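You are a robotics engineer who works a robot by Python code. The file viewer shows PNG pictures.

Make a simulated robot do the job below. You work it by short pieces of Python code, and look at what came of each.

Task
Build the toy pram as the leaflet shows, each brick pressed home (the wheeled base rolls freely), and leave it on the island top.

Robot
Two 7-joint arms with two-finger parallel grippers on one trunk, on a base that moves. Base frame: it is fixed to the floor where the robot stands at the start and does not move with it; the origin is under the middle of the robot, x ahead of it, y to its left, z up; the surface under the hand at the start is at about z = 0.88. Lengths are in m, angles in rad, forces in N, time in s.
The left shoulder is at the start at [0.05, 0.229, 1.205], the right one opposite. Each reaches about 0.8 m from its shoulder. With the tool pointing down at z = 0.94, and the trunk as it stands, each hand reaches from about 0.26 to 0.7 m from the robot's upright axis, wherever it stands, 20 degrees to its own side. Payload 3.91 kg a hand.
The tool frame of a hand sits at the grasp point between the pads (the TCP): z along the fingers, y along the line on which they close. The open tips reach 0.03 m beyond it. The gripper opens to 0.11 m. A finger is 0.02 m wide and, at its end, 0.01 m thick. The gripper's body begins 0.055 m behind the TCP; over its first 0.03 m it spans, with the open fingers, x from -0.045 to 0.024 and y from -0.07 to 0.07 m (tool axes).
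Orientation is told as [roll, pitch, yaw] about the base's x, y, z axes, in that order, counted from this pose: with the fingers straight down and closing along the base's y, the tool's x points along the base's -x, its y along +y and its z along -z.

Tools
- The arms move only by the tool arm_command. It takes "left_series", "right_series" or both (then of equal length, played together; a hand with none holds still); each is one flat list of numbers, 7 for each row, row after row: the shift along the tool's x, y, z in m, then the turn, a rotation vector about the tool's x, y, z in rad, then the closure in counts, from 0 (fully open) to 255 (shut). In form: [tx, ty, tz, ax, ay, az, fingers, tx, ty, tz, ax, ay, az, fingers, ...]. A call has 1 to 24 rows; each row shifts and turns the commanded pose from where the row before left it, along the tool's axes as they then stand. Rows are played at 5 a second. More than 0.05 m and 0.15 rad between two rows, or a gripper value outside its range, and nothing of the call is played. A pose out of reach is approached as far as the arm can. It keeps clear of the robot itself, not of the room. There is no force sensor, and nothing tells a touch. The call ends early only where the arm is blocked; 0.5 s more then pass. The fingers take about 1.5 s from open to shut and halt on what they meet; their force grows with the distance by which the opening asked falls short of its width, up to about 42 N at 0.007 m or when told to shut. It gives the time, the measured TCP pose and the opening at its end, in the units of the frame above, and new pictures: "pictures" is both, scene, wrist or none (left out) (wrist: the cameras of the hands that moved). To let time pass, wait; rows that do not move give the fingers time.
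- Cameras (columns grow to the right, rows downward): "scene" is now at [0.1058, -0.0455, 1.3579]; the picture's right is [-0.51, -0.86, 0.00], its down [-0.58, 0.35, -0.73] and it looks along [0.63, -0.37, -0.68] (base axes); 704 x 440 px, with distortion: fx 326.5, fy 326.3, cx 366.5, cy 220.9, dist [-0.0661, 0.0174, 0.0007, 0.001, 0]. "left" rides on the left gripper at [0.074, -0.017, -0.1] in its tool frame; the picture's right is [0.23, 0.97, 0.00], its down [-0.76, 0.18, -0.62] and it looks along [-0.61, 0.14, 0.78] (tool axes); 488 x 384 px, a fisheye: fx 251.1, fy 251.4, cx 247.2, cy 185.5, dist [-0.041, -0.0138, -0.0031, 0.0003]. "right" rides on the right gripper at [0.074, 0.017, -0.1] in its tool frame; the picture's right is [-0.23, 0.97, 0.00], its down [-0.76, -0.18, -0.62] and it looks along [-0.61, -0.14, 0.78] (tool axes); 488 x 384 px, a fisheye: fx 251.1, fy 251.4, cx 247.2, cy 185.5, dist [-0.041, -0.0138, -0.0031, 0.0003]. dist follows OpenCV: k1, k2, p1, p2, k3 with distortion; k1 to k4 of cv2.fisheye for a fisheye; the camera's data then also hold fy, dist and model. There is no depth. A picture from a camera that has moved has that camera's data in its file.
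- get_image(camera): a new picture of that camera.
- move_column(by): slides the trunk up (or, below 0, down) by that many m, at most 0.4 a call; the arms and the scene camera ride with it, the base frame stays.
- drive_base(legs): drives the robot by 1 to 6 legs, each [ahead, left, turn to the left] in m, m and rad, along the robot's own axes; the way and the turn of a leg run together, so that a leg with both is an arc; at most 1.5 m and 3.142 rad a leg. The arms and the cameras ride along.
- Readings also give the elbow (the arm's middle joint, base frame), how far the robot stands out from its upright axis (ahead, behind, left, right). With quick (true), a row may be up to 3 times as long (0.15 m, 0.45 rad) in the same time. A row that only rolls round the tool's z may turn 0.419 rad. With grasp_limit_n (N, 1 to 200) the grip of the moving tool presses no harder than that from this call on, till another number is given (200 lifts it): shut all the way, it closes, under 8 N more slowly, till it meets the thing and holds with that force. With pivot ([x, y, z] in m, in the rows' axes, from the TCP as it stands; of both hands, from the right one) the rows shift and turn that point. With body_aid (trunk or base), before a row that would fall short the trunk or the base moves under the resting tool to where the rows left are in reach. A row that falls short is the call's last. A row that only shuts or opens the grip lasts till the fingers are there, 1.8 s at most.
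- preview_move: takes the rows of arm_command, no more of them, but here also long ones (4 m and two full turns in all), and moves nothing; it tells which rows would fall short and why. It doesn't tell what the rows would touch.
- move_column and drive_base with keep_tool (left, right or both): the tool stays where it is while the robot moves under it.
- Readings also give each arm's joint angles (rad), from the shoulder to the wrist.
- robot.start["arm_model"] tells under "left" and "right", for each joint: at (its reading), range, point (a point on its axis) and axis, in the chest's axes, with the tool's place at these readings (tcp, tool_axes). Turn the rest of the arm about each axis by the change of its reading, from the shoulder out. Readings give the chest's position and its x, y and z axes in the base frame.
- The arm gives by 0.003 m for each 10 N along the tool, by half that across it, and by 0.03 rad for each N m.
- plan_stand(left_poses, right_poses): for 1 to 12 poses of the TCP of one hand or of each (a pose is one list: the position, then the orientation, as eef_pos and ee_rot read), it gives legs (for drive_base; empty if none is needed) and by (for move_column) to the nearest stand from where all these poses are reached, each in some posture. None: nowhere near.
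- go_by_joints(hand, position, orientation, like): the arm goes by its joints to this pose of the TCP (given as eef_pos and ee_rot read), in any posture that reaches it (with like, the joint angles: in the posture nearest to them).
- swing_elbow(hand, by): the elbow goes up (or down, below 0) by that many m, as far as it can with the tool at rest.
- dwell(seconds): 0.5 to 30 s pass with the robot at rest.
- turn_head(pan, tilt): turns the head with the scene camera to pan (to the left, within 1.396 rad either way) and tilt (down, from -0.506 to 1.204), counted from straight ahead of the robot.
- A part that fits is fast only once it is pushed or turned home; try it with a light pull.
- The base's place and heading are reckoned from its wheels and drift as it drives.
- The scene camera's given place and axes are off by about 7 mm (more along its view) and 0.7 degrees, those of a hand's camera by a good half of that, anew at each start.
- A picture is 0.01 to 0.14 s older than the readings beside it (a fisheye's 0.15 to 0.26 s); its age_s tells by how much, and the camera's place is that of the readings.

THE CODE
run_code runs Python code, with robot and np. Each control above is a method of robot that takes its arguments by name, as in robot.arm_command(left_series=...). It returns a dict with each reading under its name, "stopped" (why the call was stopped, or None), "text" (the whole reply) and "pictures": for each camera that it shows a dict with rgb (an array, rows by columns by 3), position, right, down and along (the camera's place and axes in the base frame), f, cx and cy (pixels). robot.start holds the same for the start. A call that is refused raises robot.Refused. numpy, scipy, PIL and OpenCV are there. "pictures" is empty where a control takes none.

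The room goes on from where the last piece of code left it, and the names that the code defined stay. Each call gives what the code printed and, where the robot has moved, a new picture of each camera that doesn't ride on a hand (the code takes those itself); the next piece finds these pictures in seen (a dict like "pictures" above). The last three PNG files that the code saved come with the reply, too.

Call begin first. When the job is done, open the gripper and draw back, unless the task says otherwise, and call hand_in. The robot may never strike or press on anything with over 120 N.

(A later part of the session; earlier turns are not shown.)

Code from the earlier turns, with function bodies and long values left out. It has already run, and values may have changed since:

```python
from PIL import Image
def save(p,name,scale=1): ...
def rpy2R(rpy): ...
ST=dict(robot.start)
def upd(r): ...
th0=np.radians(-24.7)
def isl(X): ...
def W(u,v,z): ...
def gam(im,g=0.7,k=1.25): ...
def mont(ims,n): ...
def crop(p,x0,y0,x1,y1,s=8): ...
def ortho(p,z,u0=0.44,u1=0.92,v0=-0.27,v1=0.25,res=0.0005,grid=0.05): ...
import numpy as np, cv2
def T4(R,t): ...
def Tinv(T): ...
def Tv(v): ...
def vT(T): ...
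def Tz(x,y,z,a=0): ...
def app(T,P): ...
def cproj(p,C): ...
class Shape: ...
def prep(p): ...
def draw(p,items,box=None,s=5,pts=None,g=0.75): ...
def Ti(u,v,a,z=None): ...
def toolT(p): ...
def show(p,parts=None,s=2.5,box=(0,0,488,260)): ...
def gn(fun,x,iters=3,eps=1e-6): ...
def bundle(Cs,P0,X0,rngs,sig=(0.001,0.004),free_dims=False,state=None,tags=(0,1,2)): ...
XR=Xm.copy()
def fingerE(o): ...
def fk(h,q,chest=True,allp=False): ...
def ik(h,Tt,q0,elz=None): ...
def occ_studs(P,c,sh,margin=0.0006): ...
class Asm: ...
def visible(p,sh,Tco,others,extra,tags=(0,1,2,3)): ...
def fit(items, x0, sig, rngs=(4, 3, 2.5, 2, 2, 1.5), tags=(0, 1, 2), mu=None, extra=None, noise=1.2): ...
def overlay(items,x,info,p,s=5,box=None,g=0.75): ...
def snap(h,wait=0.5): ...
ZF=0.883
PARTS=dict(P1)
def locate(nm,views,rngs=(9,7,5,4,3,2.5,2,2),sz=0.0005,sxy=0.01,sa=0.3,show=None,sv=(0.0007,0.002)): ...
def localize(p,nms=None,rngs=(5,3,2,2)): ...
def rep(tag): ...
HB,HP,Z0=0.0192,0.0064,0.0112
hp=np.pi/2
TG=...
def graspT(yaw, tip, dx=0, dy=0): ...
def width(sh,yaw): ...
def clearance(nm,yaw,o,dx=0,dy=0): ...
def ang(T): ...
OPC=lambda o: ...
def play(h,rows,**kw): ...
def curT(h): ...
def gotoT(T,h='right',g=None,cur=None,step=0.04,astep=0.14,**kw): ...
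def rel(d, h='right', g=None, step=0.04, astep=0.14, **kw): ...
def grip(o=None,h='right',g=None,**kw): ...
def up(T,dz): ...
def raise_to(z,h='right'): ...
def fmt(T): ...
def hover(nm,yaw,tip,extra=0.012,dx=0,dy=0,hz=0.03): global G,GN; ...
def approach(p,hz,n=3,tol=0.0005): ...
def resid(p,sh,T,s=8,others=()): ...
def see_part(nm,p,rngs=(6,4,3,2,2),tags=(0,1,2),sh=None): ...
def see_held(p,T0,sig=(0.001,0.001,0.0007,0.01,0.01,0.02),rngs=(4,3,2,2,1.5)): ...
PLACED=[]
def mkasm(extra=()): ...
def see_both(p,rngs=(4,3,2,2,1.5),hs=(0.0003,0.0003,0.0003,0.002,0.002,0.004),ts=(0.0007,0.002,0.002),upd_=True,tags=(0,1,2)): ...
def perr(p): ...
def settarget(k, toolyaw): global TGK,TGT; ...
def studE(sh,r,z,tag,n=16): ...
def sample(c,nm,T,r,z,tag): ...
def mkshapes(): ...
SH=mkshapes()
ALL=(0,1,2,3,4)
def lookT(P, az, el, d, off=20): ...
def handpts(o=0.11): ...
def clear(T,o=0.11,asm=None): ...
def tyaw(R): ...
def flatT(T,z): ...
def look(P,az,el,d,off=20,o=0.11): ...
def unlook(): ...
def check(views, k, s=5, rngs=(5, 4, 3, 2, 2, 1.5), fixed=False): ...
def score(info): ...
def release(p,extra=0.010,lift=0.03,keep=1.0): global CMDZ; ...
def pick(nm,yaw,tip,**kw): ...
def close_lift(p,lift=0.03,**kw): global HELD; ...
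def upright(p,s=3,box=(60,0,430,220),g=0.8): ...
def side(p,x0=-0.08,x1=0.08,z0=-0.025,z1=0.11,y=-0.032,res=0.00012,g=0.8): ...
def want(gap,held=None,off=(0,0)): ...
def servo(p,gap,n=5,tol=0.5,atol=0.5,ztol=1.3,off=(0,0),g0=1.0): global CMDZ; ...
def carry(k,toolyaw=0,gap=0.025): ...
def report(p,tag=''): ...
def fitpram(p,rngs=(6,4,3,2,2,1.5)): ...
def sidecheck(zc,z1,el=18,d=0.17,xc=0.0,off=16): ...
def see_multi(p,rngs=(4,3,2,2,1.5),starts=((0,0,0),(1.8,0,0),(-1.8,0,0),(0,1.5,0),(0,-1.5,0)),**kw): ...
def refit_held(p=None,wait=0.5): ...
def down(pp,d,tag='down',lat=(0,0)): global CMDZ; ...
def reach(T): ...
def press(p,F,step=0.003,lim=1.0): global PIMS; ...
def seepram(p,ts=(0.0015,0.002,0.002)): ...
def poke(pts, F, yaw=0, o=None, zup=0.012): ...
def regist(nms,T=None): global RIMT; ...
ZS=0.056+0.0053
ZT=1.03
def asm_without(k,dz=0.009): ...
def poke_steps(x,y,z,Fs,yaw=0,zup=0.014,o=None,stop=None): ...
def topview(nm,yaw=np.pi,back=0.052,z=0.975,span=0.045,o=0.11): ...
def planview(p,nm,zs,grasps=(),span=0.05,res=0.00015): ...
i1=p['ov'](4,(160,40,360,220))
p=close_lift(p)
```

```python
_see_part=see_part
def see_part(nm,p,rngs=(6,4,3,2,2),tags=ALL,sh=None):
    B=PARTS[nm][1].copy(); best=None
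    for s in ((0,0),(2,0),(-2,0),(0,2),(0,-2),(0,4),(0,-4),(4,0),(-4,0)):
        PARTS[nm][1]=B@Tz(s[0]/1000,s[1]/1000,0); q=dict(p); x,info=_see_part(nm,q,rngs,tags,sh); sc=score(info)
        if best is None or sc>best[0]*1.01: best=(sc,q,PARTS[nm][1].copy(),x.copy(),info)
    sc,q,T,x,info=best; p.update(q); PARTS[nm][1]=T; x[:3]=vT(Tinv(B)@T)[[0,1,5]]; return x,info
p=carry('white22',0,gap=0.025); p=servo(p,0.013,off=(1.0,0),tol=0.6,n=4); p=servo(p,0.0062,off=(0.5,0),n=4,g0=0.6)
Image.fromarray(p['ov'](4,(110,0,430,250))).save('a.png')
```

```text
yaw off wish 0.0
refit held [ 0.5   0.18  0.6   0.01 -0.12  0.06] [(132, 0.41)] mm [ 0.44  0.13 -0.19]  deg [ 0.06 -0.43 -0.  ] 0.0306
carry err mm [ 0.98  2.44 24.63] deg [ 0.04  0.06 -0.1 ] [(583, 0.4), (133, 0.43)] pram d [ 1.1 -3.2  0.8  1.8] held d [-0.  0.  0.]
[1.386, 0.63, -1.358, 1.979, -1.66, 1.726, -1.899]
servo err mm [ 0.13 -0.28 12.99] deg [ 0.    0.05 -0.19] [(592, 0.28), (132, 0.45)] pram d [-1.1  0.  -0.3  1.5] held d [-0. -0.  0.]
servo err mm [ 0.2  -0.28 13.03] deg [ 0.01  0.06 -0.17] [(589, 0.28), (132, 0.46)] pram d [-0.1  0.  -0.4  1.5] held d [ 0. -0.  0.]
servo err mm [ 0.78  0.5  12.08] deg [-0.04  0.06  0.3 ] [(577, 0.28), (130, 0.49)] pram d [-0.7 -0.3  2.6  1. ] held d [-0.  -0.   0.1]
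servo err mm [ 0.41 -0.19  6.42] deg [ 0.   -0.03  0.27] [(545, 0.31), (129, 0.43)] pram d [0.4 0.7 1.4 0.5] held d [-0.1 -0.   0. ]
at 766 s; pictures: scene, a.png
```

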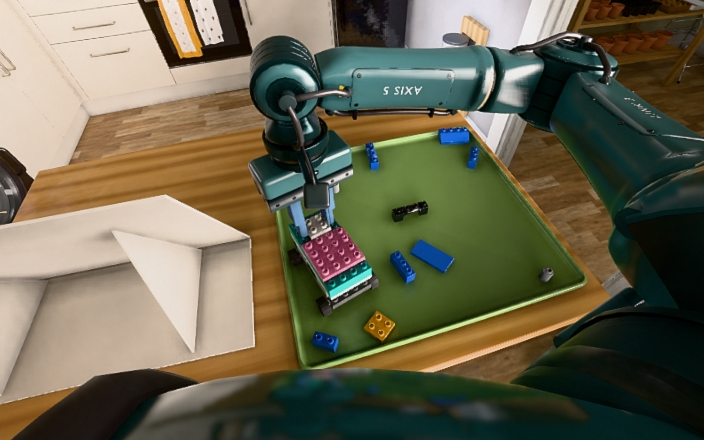

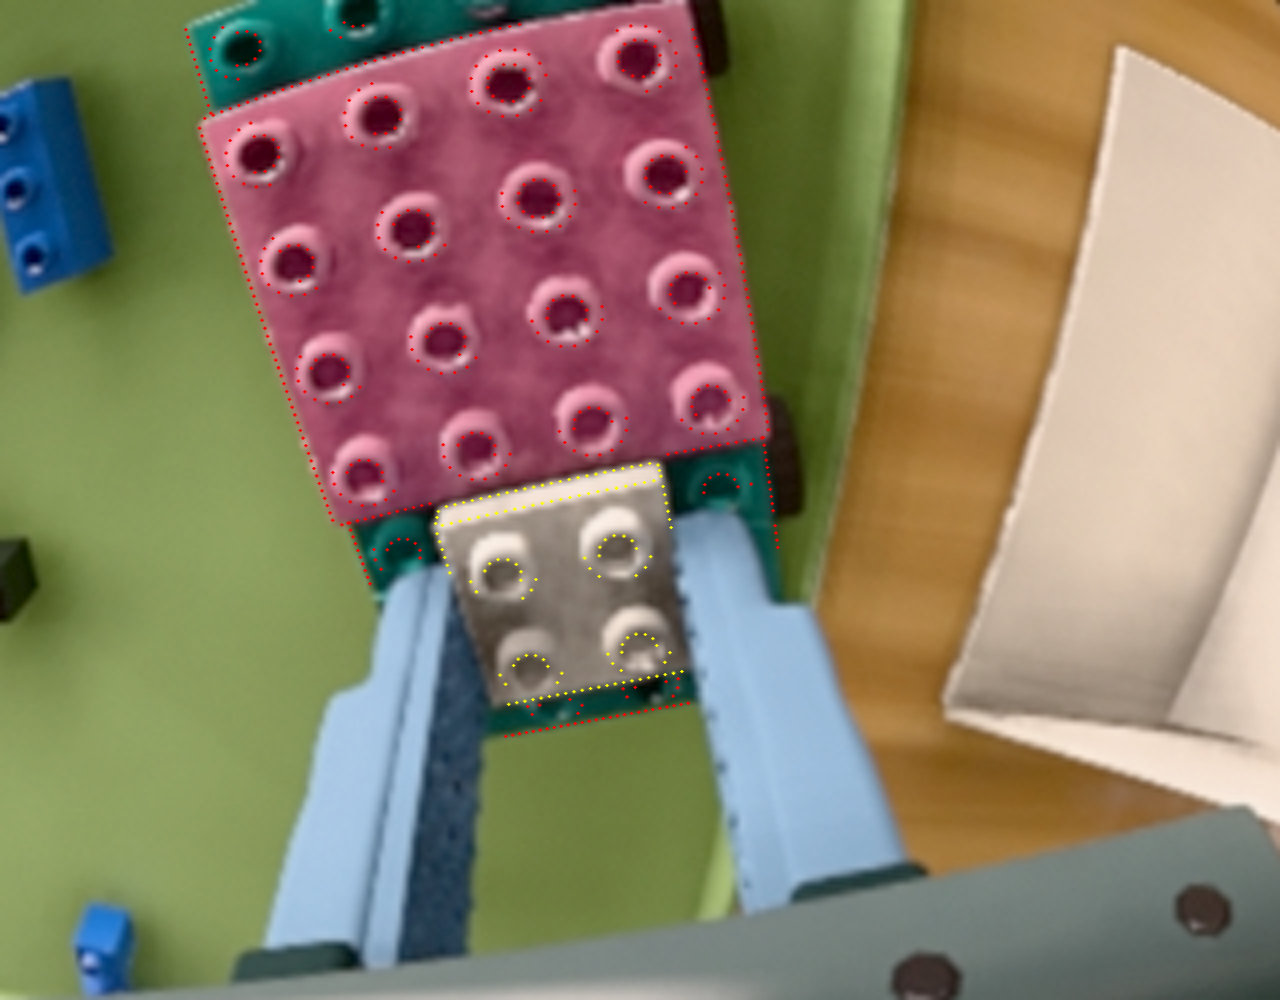

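```python
p=down(p,0.003); p=down(p,0.003); i1=p['ov'](5,(180,80,340,210))
e=perr(p)
if np.abs(e[:2]).max()<0.8 and e[2]<4.8:
    release(p,extra=0.006,lift=0.012,keep=0.3); p=snap('right'); PLACED.append('white22')
    Image.fromarray(mont([i1,crop(p,180,80,340,210,5)],2)).save('a.png')
else: Image.fromarray(i1).save('a.png')
```

```text
down cmd 3.4 F~4 z 994.7 err [ 0.34 -0.09  4.59] [-0.05 -0.1   0.32] [(541, 0.31), (103, 0.56)] held [ 4.2  0.1 31.1]
down cmd 0.4 F~14 z 995.3 err [ 0.3  -0.12  4.59] [-0.1  -0.26  0.31] [(545, 0.31), (106, 0.49)] held [ 4.2  0.1 31.1]
at 771 s; pictures: scene, a.png
```

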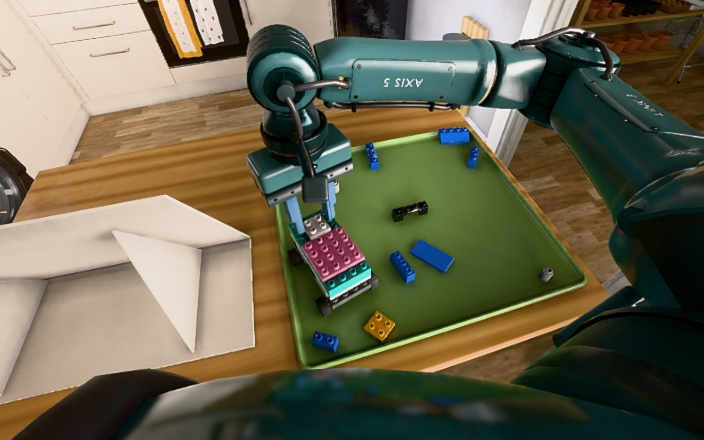

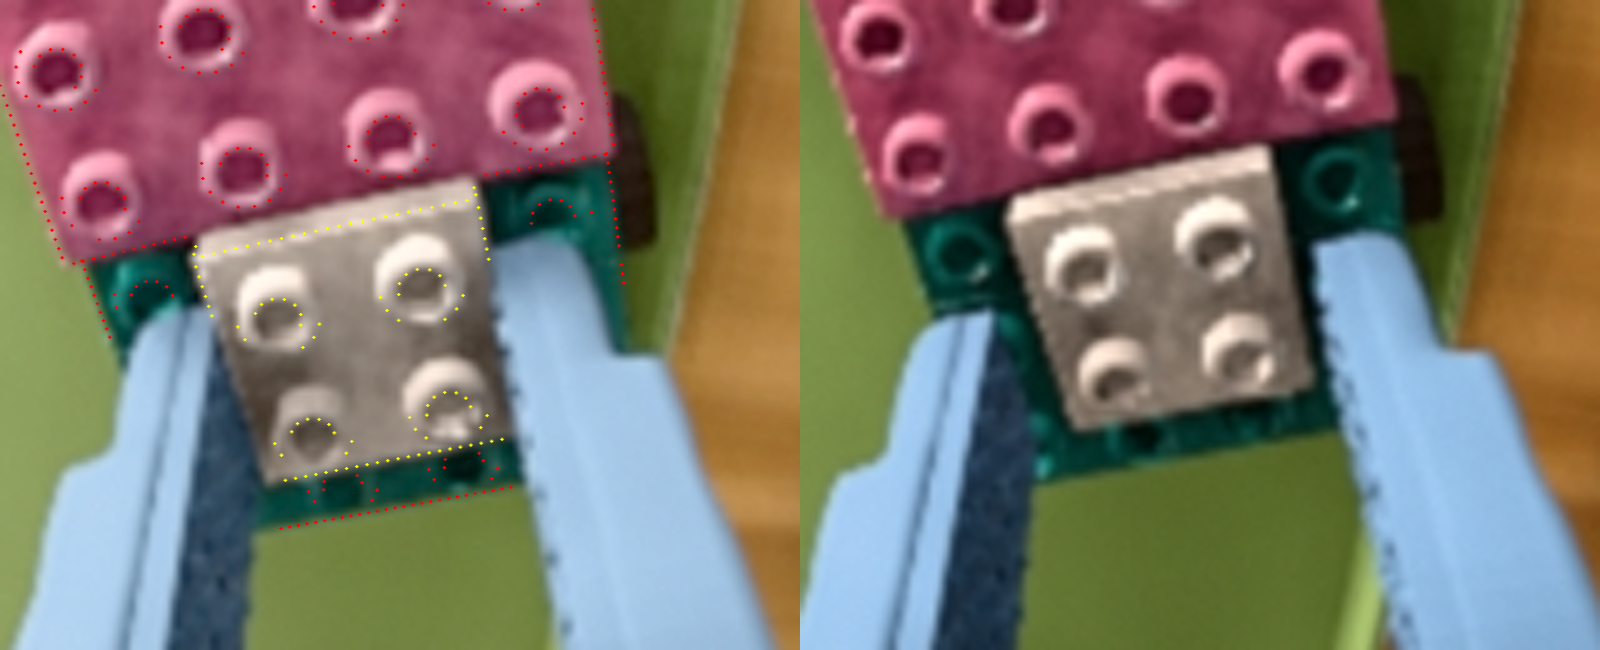

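```python
ASM=asm_without('white22')
ims=poke_steps(0.0325,0,ZS+HP,[0,10,20,32,42],yaw=0)
Image.fromarray(mont(ims,3)).save('a.png'); ASM=mkasm()
v=sidecheck(0.055,0.09,el=14,d=0.15,xc=0.02)
```

```text
poke (0.0325, 0, 0.0677) tip off [-0.4 -0.   7.3] [(610, 0.29)] z 1008.9
   cmd 0.0 F~15 tip [ 0.4 -0.5  4.4] [(592, 0.29)] z 1006.9
   cmd -3.0 F~24 tip [ 0.4 -0.4  4.2] [(588, 0.31)] z 1005.0
   cmd -6.0 F~33 tip [ 0.4 -0.4  4. ] [(591, 0.29)] z 1005.1
   cmd -9.6 F~46 tip [ 0.4 -0.4  4.1] [(589, 0.29)] z 1005.6
   cmd -12.6 F~56 tip [ 0.4 -0.4  4.1] [(590, 0.3)] z 1005.5
look 270 14 (17, 55, 125) [0.815, 1.176, -1.009, 1.927, -0.885, 1.042, 1.855] elbow z 1.1203
pram [0.6101 0.1535 0.9026] 16.4 moved [-1.9  3.   2.6] [(830, 0.3)]
at 799 s; pictures: scene, a.png, side.png
```

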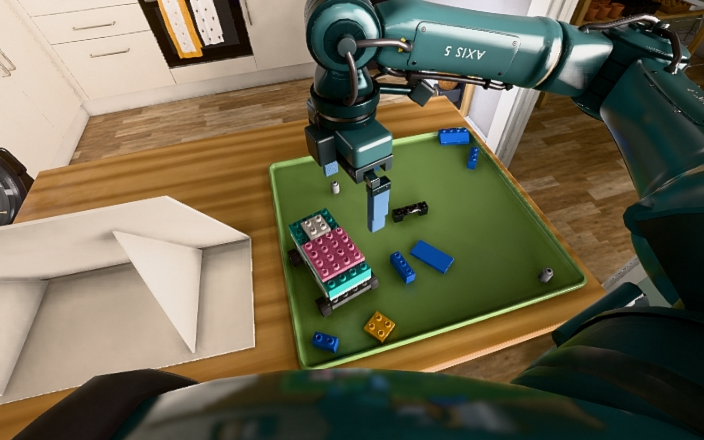

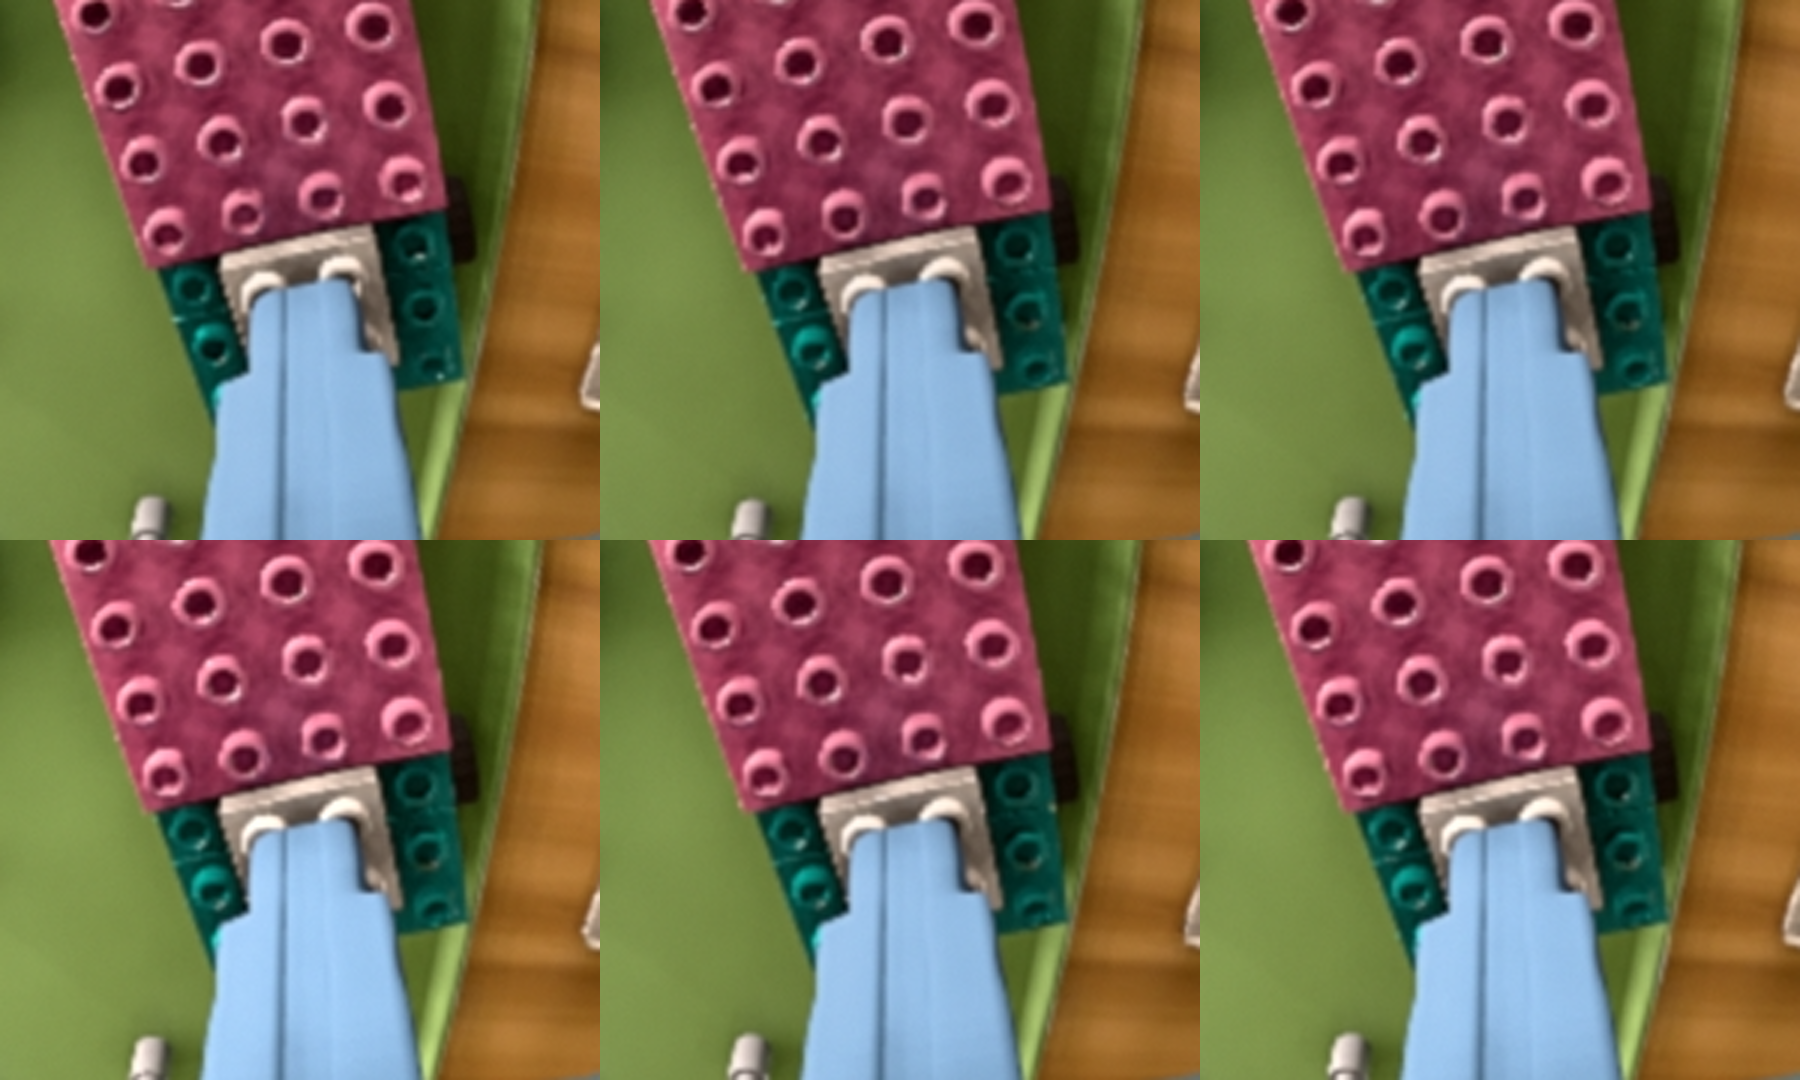

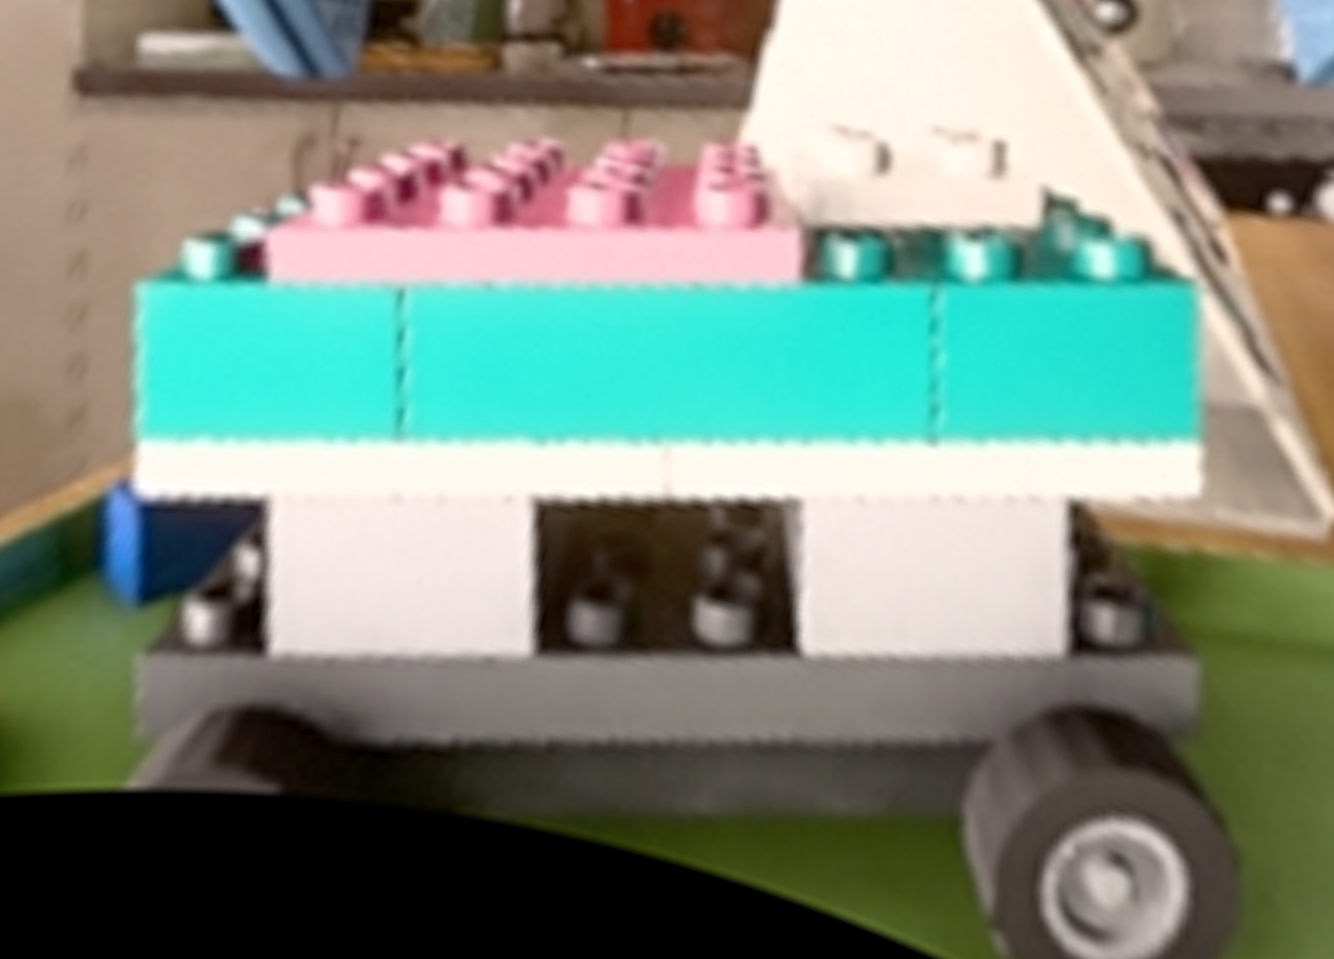

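```python
def check(views,k,s=5,rngs=(5,4,3,2,2,1.5),z0=0.0,box=None):
    keep=list(PLACED); 
    if k in PLACED: PLACED.remove(k)
    A=mkasm(); PLACED[:]=keep; sh=SH[TG[k][0]]; Tt=TG[k][1]; T0=PARTS['base'][1]; its=[]
    for i,p in enumerate(views):
        f=lambda x,p=p,i=i:Tinv(p['X'])@Tinv(p.get('toolf',p['tool'])@Tv(x[9+6*i:15+6*i]))@p.get('Tp',T0)@Tz(x[6],x[7],0,x[8])
        its+=[(p,A,f),(p,sh,lambda x,f=f:f(x)@Tz(*Tt[:3,3])@Tv(x[:6])@T4(Tt[:3,:3],[0,0,0]))]
    sg=[0.002,0.002,0.003,0.04,0.04,0.04 if sh.kind!='round' else 1e-5]+[0.001,0.001,0.005]+([0.001]*3+[0.003]*3)*len(views)
    x0=np.zeros(len(sg)); x0[2]=z0
    x,info=fit(its,x0,sg,rngs)
    print(k,'off mm',(x[:3]*1000).round(2),'deg',np.degrees(x[3:6]).round(2),'sd',(info['sd'][:3]*1000).round(2),np.degrees(info['sd'][3:6]).round(2),info['q'])
    ims=[]
    for p in views:
        f=[it[2] for it in its if it[0] is p][1]; c=cproj(p,app(f(x),np.array([[0,0,sh.h/2]])))[0].astype(int); w=box or 60
        ims.append(overlay(its,x,info,p,s,(max(0,c[0]-w),max(0,c[1]-w),c[0]+w,c[1]+w)))
    return x,ims
ASM=asm_without('white22'); V=[]
for a in ((270,40,0.15,20),(360,35,0.16,25),(360,85,0.165,5)):
    q=look([0.032,0,0.062],*a)
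    if q: fitpram(q); V.append(q)
unlook()
x,ims=check(V,'white22',5,z0=0.0037); Image.fromarray(mont(ims,3)).save('a.png')
```

```text
look 270 40 (13, 75, 73) [1.141, 0.902, -1.162, 2.049, -1.487, 1.304, 2.545] elbow z 1.126
pram [0.6108 0.1532 0.9026] 16.3 moved [ 0.6 -0.5 -0.8] [(1043, 0.29)]
look 360 35 (27, 70, 18) [1.541, 0.475, -1.658, 1.52, -1.166, 1.765, 0.986] elbow z 1.2061
pram [0.6096 0.1519 0.9026] 16.0 moved [-1.5 -0.9 -4.6] [(646, 0.35)]
look 360 85 (39, 93, 57) [1.742, 0.707, -1.705, 2.232, -1.477, 1.48, 1.433] elbow z 1.2504
pram [0.6111 0.1521 0.9026] 16.2 moved [ 1.4 -0.2  3.1] [(690, 0.28)]
white22 off mm [1.15 0.29 4.13] deg [0.33 1.22 1.06] sd [0.12 0.13 0.16] [0.59 0.61 0.39] [(1083, 0.29), (149, 0.38), (670, 0.34), (129, 0.39), (690, 0.28), (186, 0.38)]
at 814 s; pictures: scene, a.png
```

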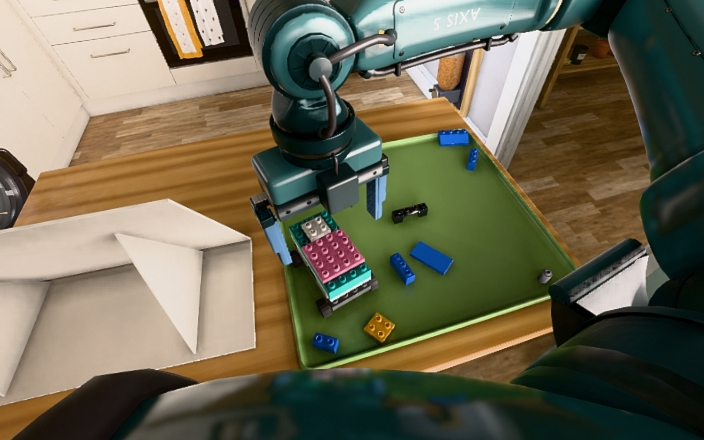

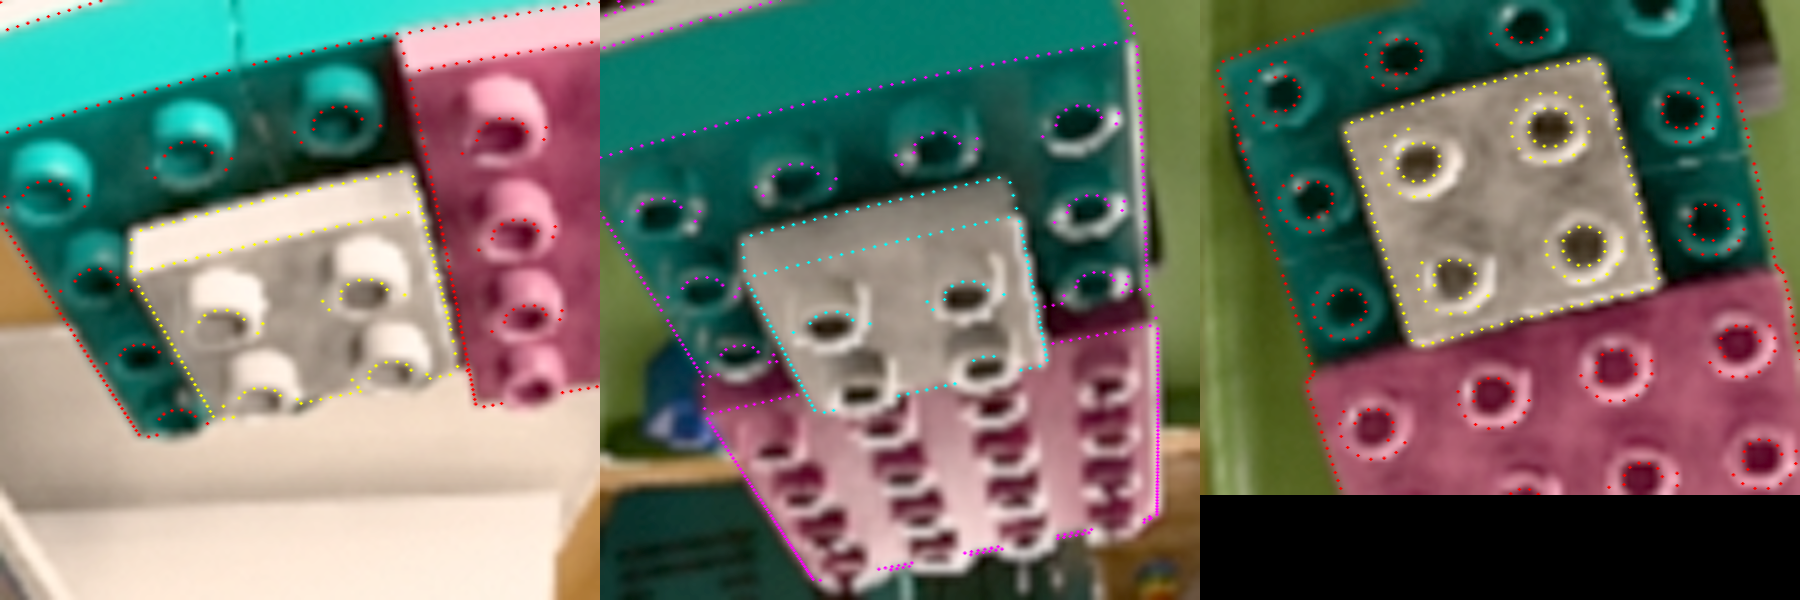

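```python
Tw=TG['white22'][1]; Tloc=Tz(*Tw[:3,3])@Tz(x[0],x[1],x[2],0)
G=graspT(0,0.0033,0.001,0); f=lambda h:PARTS['base'][1]@Tloc@Tz(0,0,h)@G
raise_to(ZT); T=f(0.02); T[2,3]=max(ZT,T[2,3]); gotoT(T,g=OPC(0.040)); gotoT(f(0.012)); p=snap('right'); seepram(p)
for h in (0.004,0.0,0.0):
    d=vT(Tinv(p['toolf'])@f(h)); 
    if h==0 and np.abs(d[:3]).max()<0.0006: break
    rel(d*(1 if np.abs(d[:3]).max()>0.002 else 0.6),step=0.004); p=snap('right'); seepram(p); print(fmt(Tinv(p['toolf'])@f(h)),p['info']['q'])
Th=Tinv(p['toolf'])@PARTS['base'][1]@Tloc; Th[1,3]=0.0002
print(grip(g=255)); HELD={'s':'p22','G':G,'T':Th,'T0':Th}
PLACED.remove('white22'); ASM=mkasm(); settarget('white22',0)
rel([0,0,-0.002]); p=snap('right'); refit_held(p); see_multi(p,ts=(0.0015,0.002,0.002)); report(p)
Image.fromarray(p['ov'](6,(180,80,340,210))).save('a.png')
```

```text
mm [ 0.85  0.72 -0.03]  deg [ 0.12 -0.15  0.12] [(569, 0.31)]
mm [-0.47 -0.08  0.56]  deg [ 0.15 -0.18  0.09] [(551, 0.3)]
0.0308
yaw off wish 0.1
refit held [ 0.25 -0.34 -0.1   0.06  0.2  -0.17] [(126, 0.34)] mm [-0.73 -0.06  0.66]  deg [ 0.14 -0.17  0.1 ] 0.0307
 err mm [ 2.27 -0.43  5.92] deg [-0.37 -0.33 -0.11] [(578, 0.29), (126, 0.37)] pram d [ 0.8 -2.   1.6  0.4] held d [ 0. -0. -0.]
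at 824 s; pictures: scene, a.png
```

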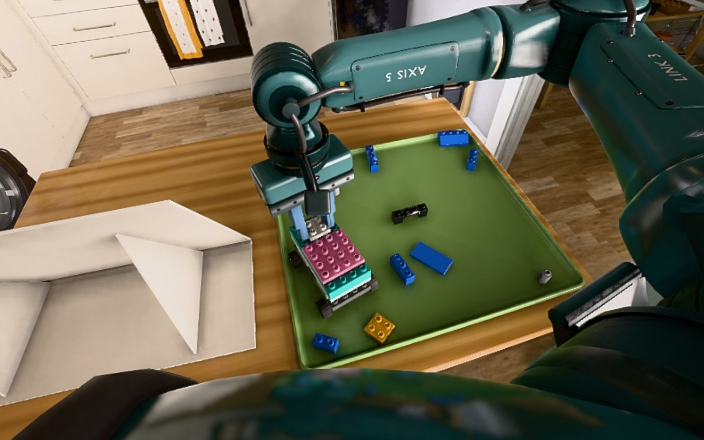

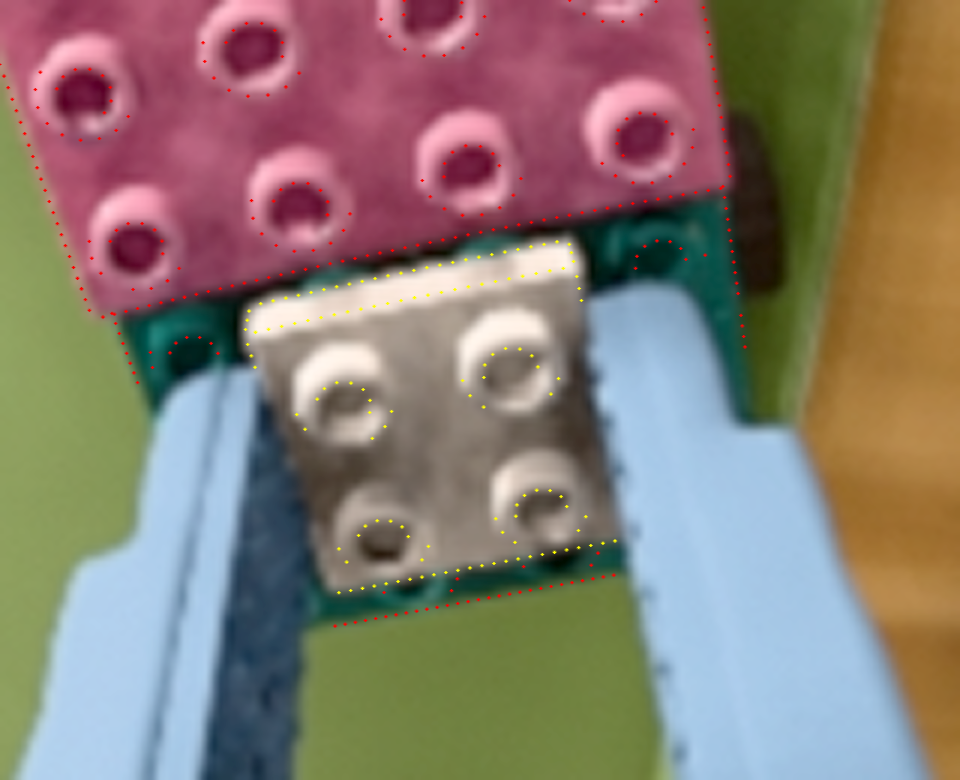

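```python
p=servo(p,0.0052,off=(-0.1,0),n=6,tol=0.35,ztol=0.9)
p=down(p,0.003); p=down(p,0.002); p=down(p,0.002)
Image.fromarray(p['ov'](6,(180,80,340,210))).save('a.png')
```

```text
servo err mm [0.3  0.8  5.14] deg [ 0.45 -0.31 -0.17] [(568, 0.31), (101, 0.5)] pram d [0.4 0.2 0.4 2.3] held d [ 0.1 -0.   0. ]
servo err mm [-0.1  -0.12  4.89] deg [-0.07 -0.01 -0.17] [(565, 0.27), (99, 0.56)] pram d [-1.1  1.1  0.2  0.6] held d [ 0.1 -0.   0. ]
down cmd 1.9 F~4 z 996.8 err [ 0.13 -0.39  3.02] [-0.1  -0.1  -0.34] [(555, 0.31), (98, 0.43)] held [ 0.1 -0.2 34. ]
down cmd -0.1 F~10 z 998.0 err [ 0.16 -0.4   2.75] [-0.14 -0.18 -0.35] [(562, 0.31), (99, 0.42)] held [ 0.1 -0.2 34.1]
down cmd -2.1 F~15 z 997.7 err [ 0.2  -0.42  2.5 ] [-0.18 -0.25 -0.36] [(561, 0.35), (98, 0.55)] held [ 0.1 -0.2 34.1]
at 830 s; pictures: scene, a.png
```

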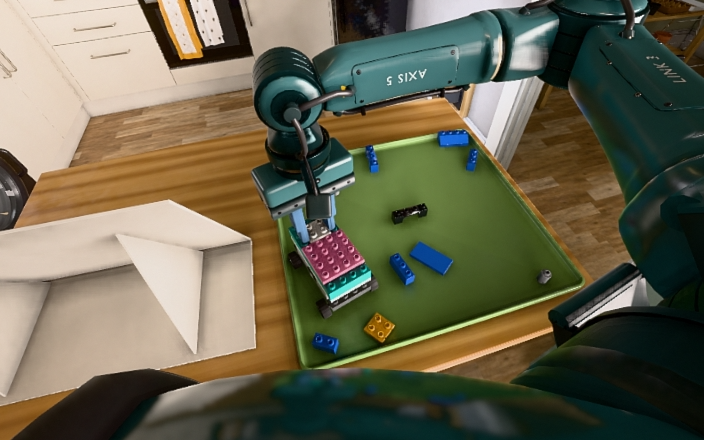

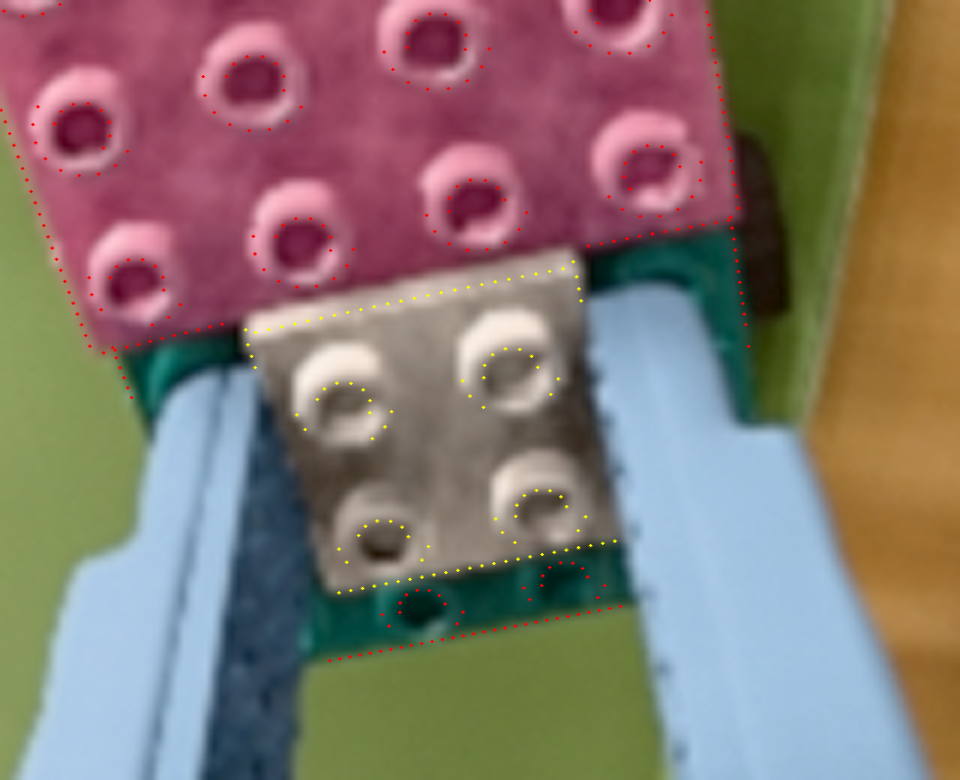

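```python
p=down(p,0.002); p=down(p,0.002)
release(p,extra=0.006,lift=0.012,keep=0.3); PLACED.append('white22'); ASM=asm_without('white22')
ims=poke_steps(0.032,0,ZS+HP,[0,15,30,42],yaw=0); ASM=mkasm()
V=[]
for a in ((270,35,0.155,20),(360,35,0.16,25)):
    q=look([0.032,0,0.062],*a)
    if q: fitpram(q); V.append(q)
unlook()
x,ims=check(V,'white22',6,z0=0.0); Image.fromarray(mont(ims,2)).save('a.png')
```

```text
down cmd -4.1 F~19 z 995.6 err [-0.03 -0.36  1.66] [-0.22 -0.31 -0.38] [(563, 0.3), (93, 0.43)] held [ 0.3 -0.1 34. ]
down cmd -6.1 F~26 z 995.6 err [-0.19 -0.33  1.69] [-0.24 -0.35 -0.38] [(560, 0.29), (97, 0.47)] held [ 0.5 -0.1 33.9]
poke (0.032, 0, 0.0677) tip off [0.1 0.6 8. ] [(608, 0.31)] z 1010.6
   cmd 0.0 F~6 tip [0.1 1.  1.8] [(596, 0.3)] z 1003.6
   cmd -4.5 F~16 tip [0.1 0.9 0.2] [(588, 0.31)] z 1001.0
   cmd -9.0 F~30 tip [0.1 0.8 0.1] [(590, 0.31)] z 1001.8
   cmd -12.6 F~42 tip [0.1 0.9 0. ] [(590, 0.3)] z 1001.1
look 270 35 (16, 78, 80) [1.511, 1.002, -1.632, 2.026, -1.236, 1.011, 2.377] elbow z 1.1974
pram [0.6105 0.153  0.9026] 16.6 moved [-1.4  0.8 -0.6] [(1048, 0.3)]
look 360 35 (27, 70, 18) [1.616, 0.466, -1.744, 1.511, -1.094, 1.735, 0.953] elbow z 1.2153
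pram [0.6101 0.152  0.9026] 16.5 moved [-0.6 -0.9 -2.4] [(821, 0.35)]
white22 off mm [0.23 0.01 0.09] deg [0.45 0.11 0.11] sd [0.17 0.17 0.17] [0.6  0.64 0.57] [(948, 0.29), (120, 0.34), (722, 0.39), (124, 0.4)]
at 868 s; pictures: scene, a.png
```

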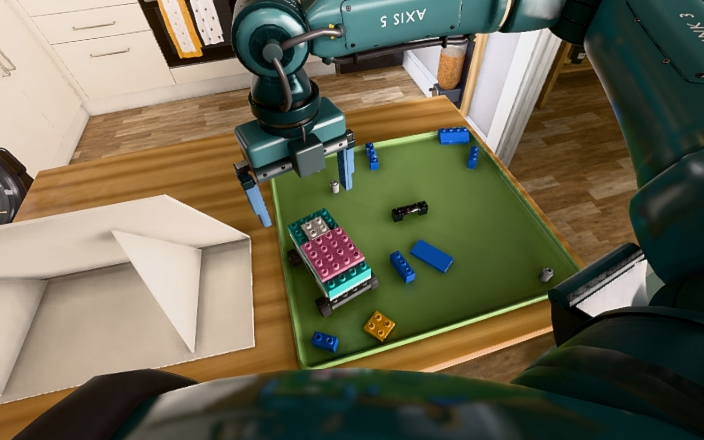

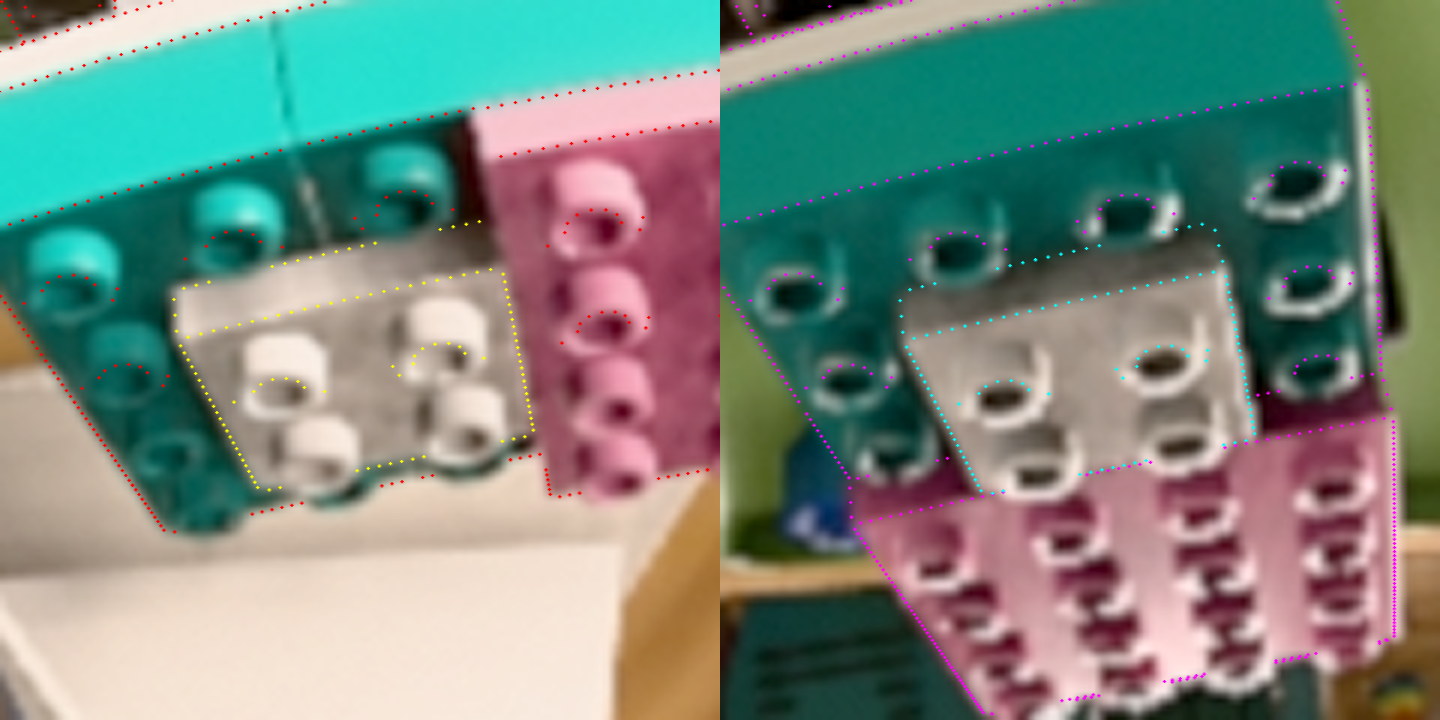

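```python
ZT=1.03
def topview(nm,tyw=np.pi,z=0.975,o=0.06,cam=None):
    # camera above the part (or above 'cam'), tool yaw tyw from the island's u axis
    R=rpy2R([0,0,th0+tyw]); c=PARTS[nm][1][:3,3] if cam is None else cam; t=c-R@np.array([0.060,0.013,0]); t[2]=z; T=T4(R,t)
    print('clear',clear(T,o),reach(T))
    if min(clear(T,o)[:2])<10: return
    raise_to(ZT); r=gotoT(up(T,max(0,ZT-z)),g=OPC(o))
    if r.get('bad'): return
    gotoT(T); p=snap('right'); x,info=see_part(nm,p); print(nm,x*1000,info['q'],isl(PARTS[nm][1][:3,3]),ang(PARTS[nm][1]))
    Tc=p['toolf']@XR; p['position']=Tc[:3,3]; p['right'],p['down'],p['along']=Tc[:3,:3].T
    return p
pb=topview('b12',0,z=1.025)
Image.fromarray(planview(pb,'b12',[ZF,0.902],[(hp,0.038,0,0),(0,0.022,0,0)])).save('a.png')
x,info=see_part('yellow',pb); print(x*1000,info['q']); Image.fromarray(planview(pb,'yellow',[ZF,0.902],[(hp,0.038,0,0),(0,0.038,0,0)])).save('b.png')
```

```text
clear (26, 88, 33) (array([ 1.49,  0.6 , -1.45,  2.24, -1.58,  1.67, -1.3 ]), np.float64(0.0))
b12 [  1.1519   0.3114 -27.5053   0.0945   0.0551   0.0063] [(136, 0.16)] [[0.5033 0.1858 0.8828]] 58.394453434842575
[  1.3281   1.1347 -12.4889  -0.1577   0.0891   0.1447] [(165, 0.25)]
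at 874 s; pictures: scene, a.png, b.png
```

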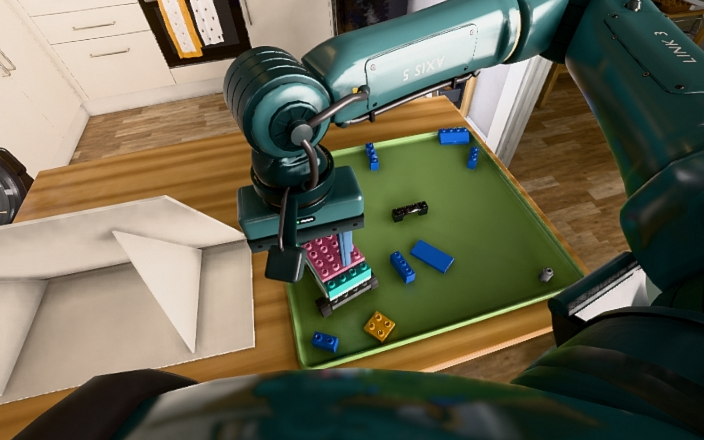

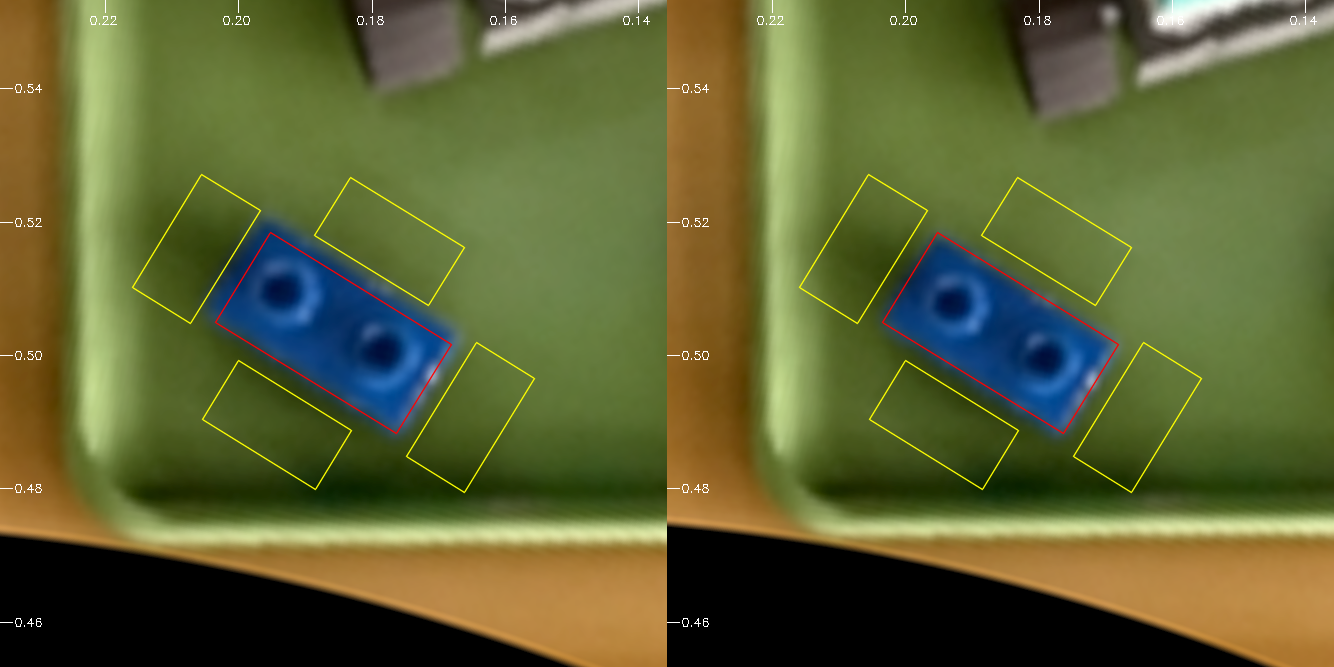

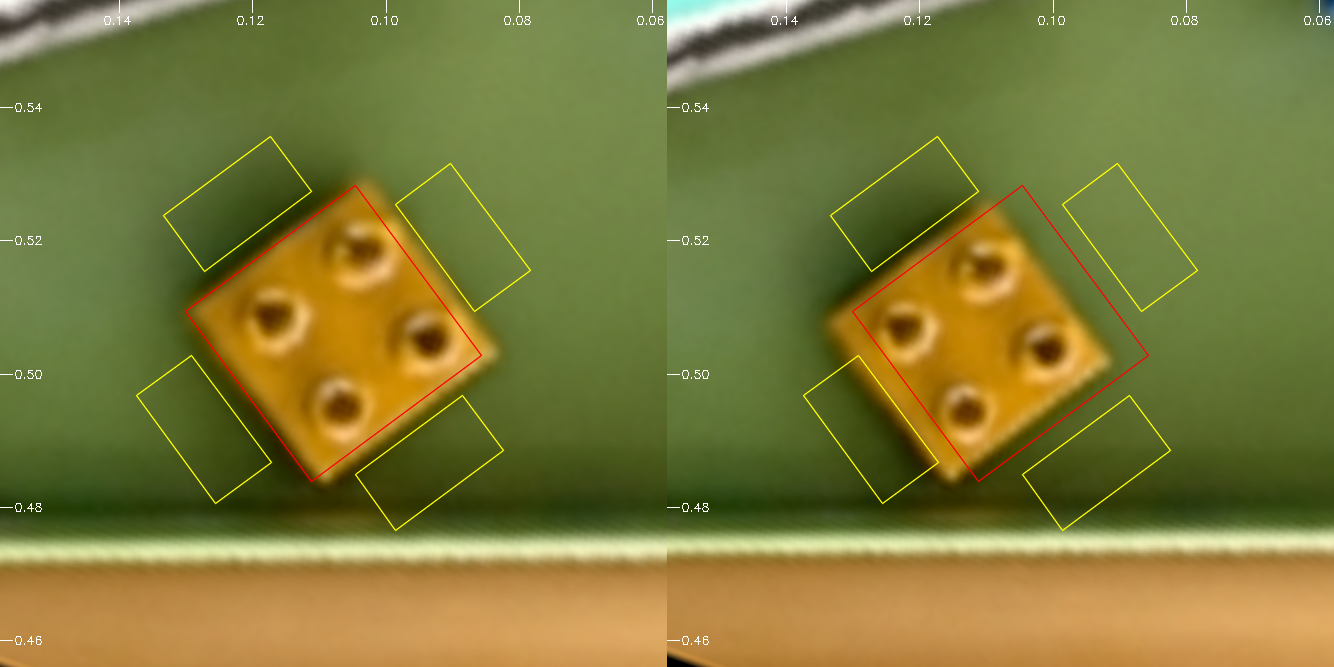

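```python
T=PARTS['b12'][1]@graspT(hp,0.009,0,-0.004); print(np.degrees(tyaw(T[:3,:3])),clear(T,0.038),reach(T),reach(up(T,0.11)))
p=hover('b12',hp,0.009,extra=0.0065,dy=-0.004,hz=0.03); p=approach(p,0.016,n=3,tol=0.0007)
Image.fromarray(p['ov'](4,(110,0,430,250))).save('a.png')
```

```text
-211.60554656515745 (18, -15, 9) (array([ 1.19,  0.51, -1.6 ,  2.3 , -1.96,  1.63,  2.54]), np.float64(0.0)) (array([ 1.51,  0.49, -1.46,  2.35, -1.55,  1.67,  2.62]), np.float64(0.0))
part shift [-0.1395 -1.6859 -4.0018  0.0854 -0.0579  0.0427] [(149, 0.23)] open 0.0388 to grasp mm [ 2.68  0.63 30.8 ]  deg [ 0.1  -0.11  0.51] q [1.635, 0.445, -1.895, 2.327, -1.735, 1.318, 2.641]
 left mm [-0.42 -0.27 -1.6 ]  deg [ 0.13 -0.14  0.12] [(135, 0.23)]
 left mm [-0.87  0.6   0.85]  deg [-0.17  0.55  0.05] [(131, 0.24)]
 left mm [ 0.04 -0.63 -0.17]  deg [ 0.08 -0.04  0.16] [(137, 0.22)]
at 885 s; pictures: scene, a.png
```

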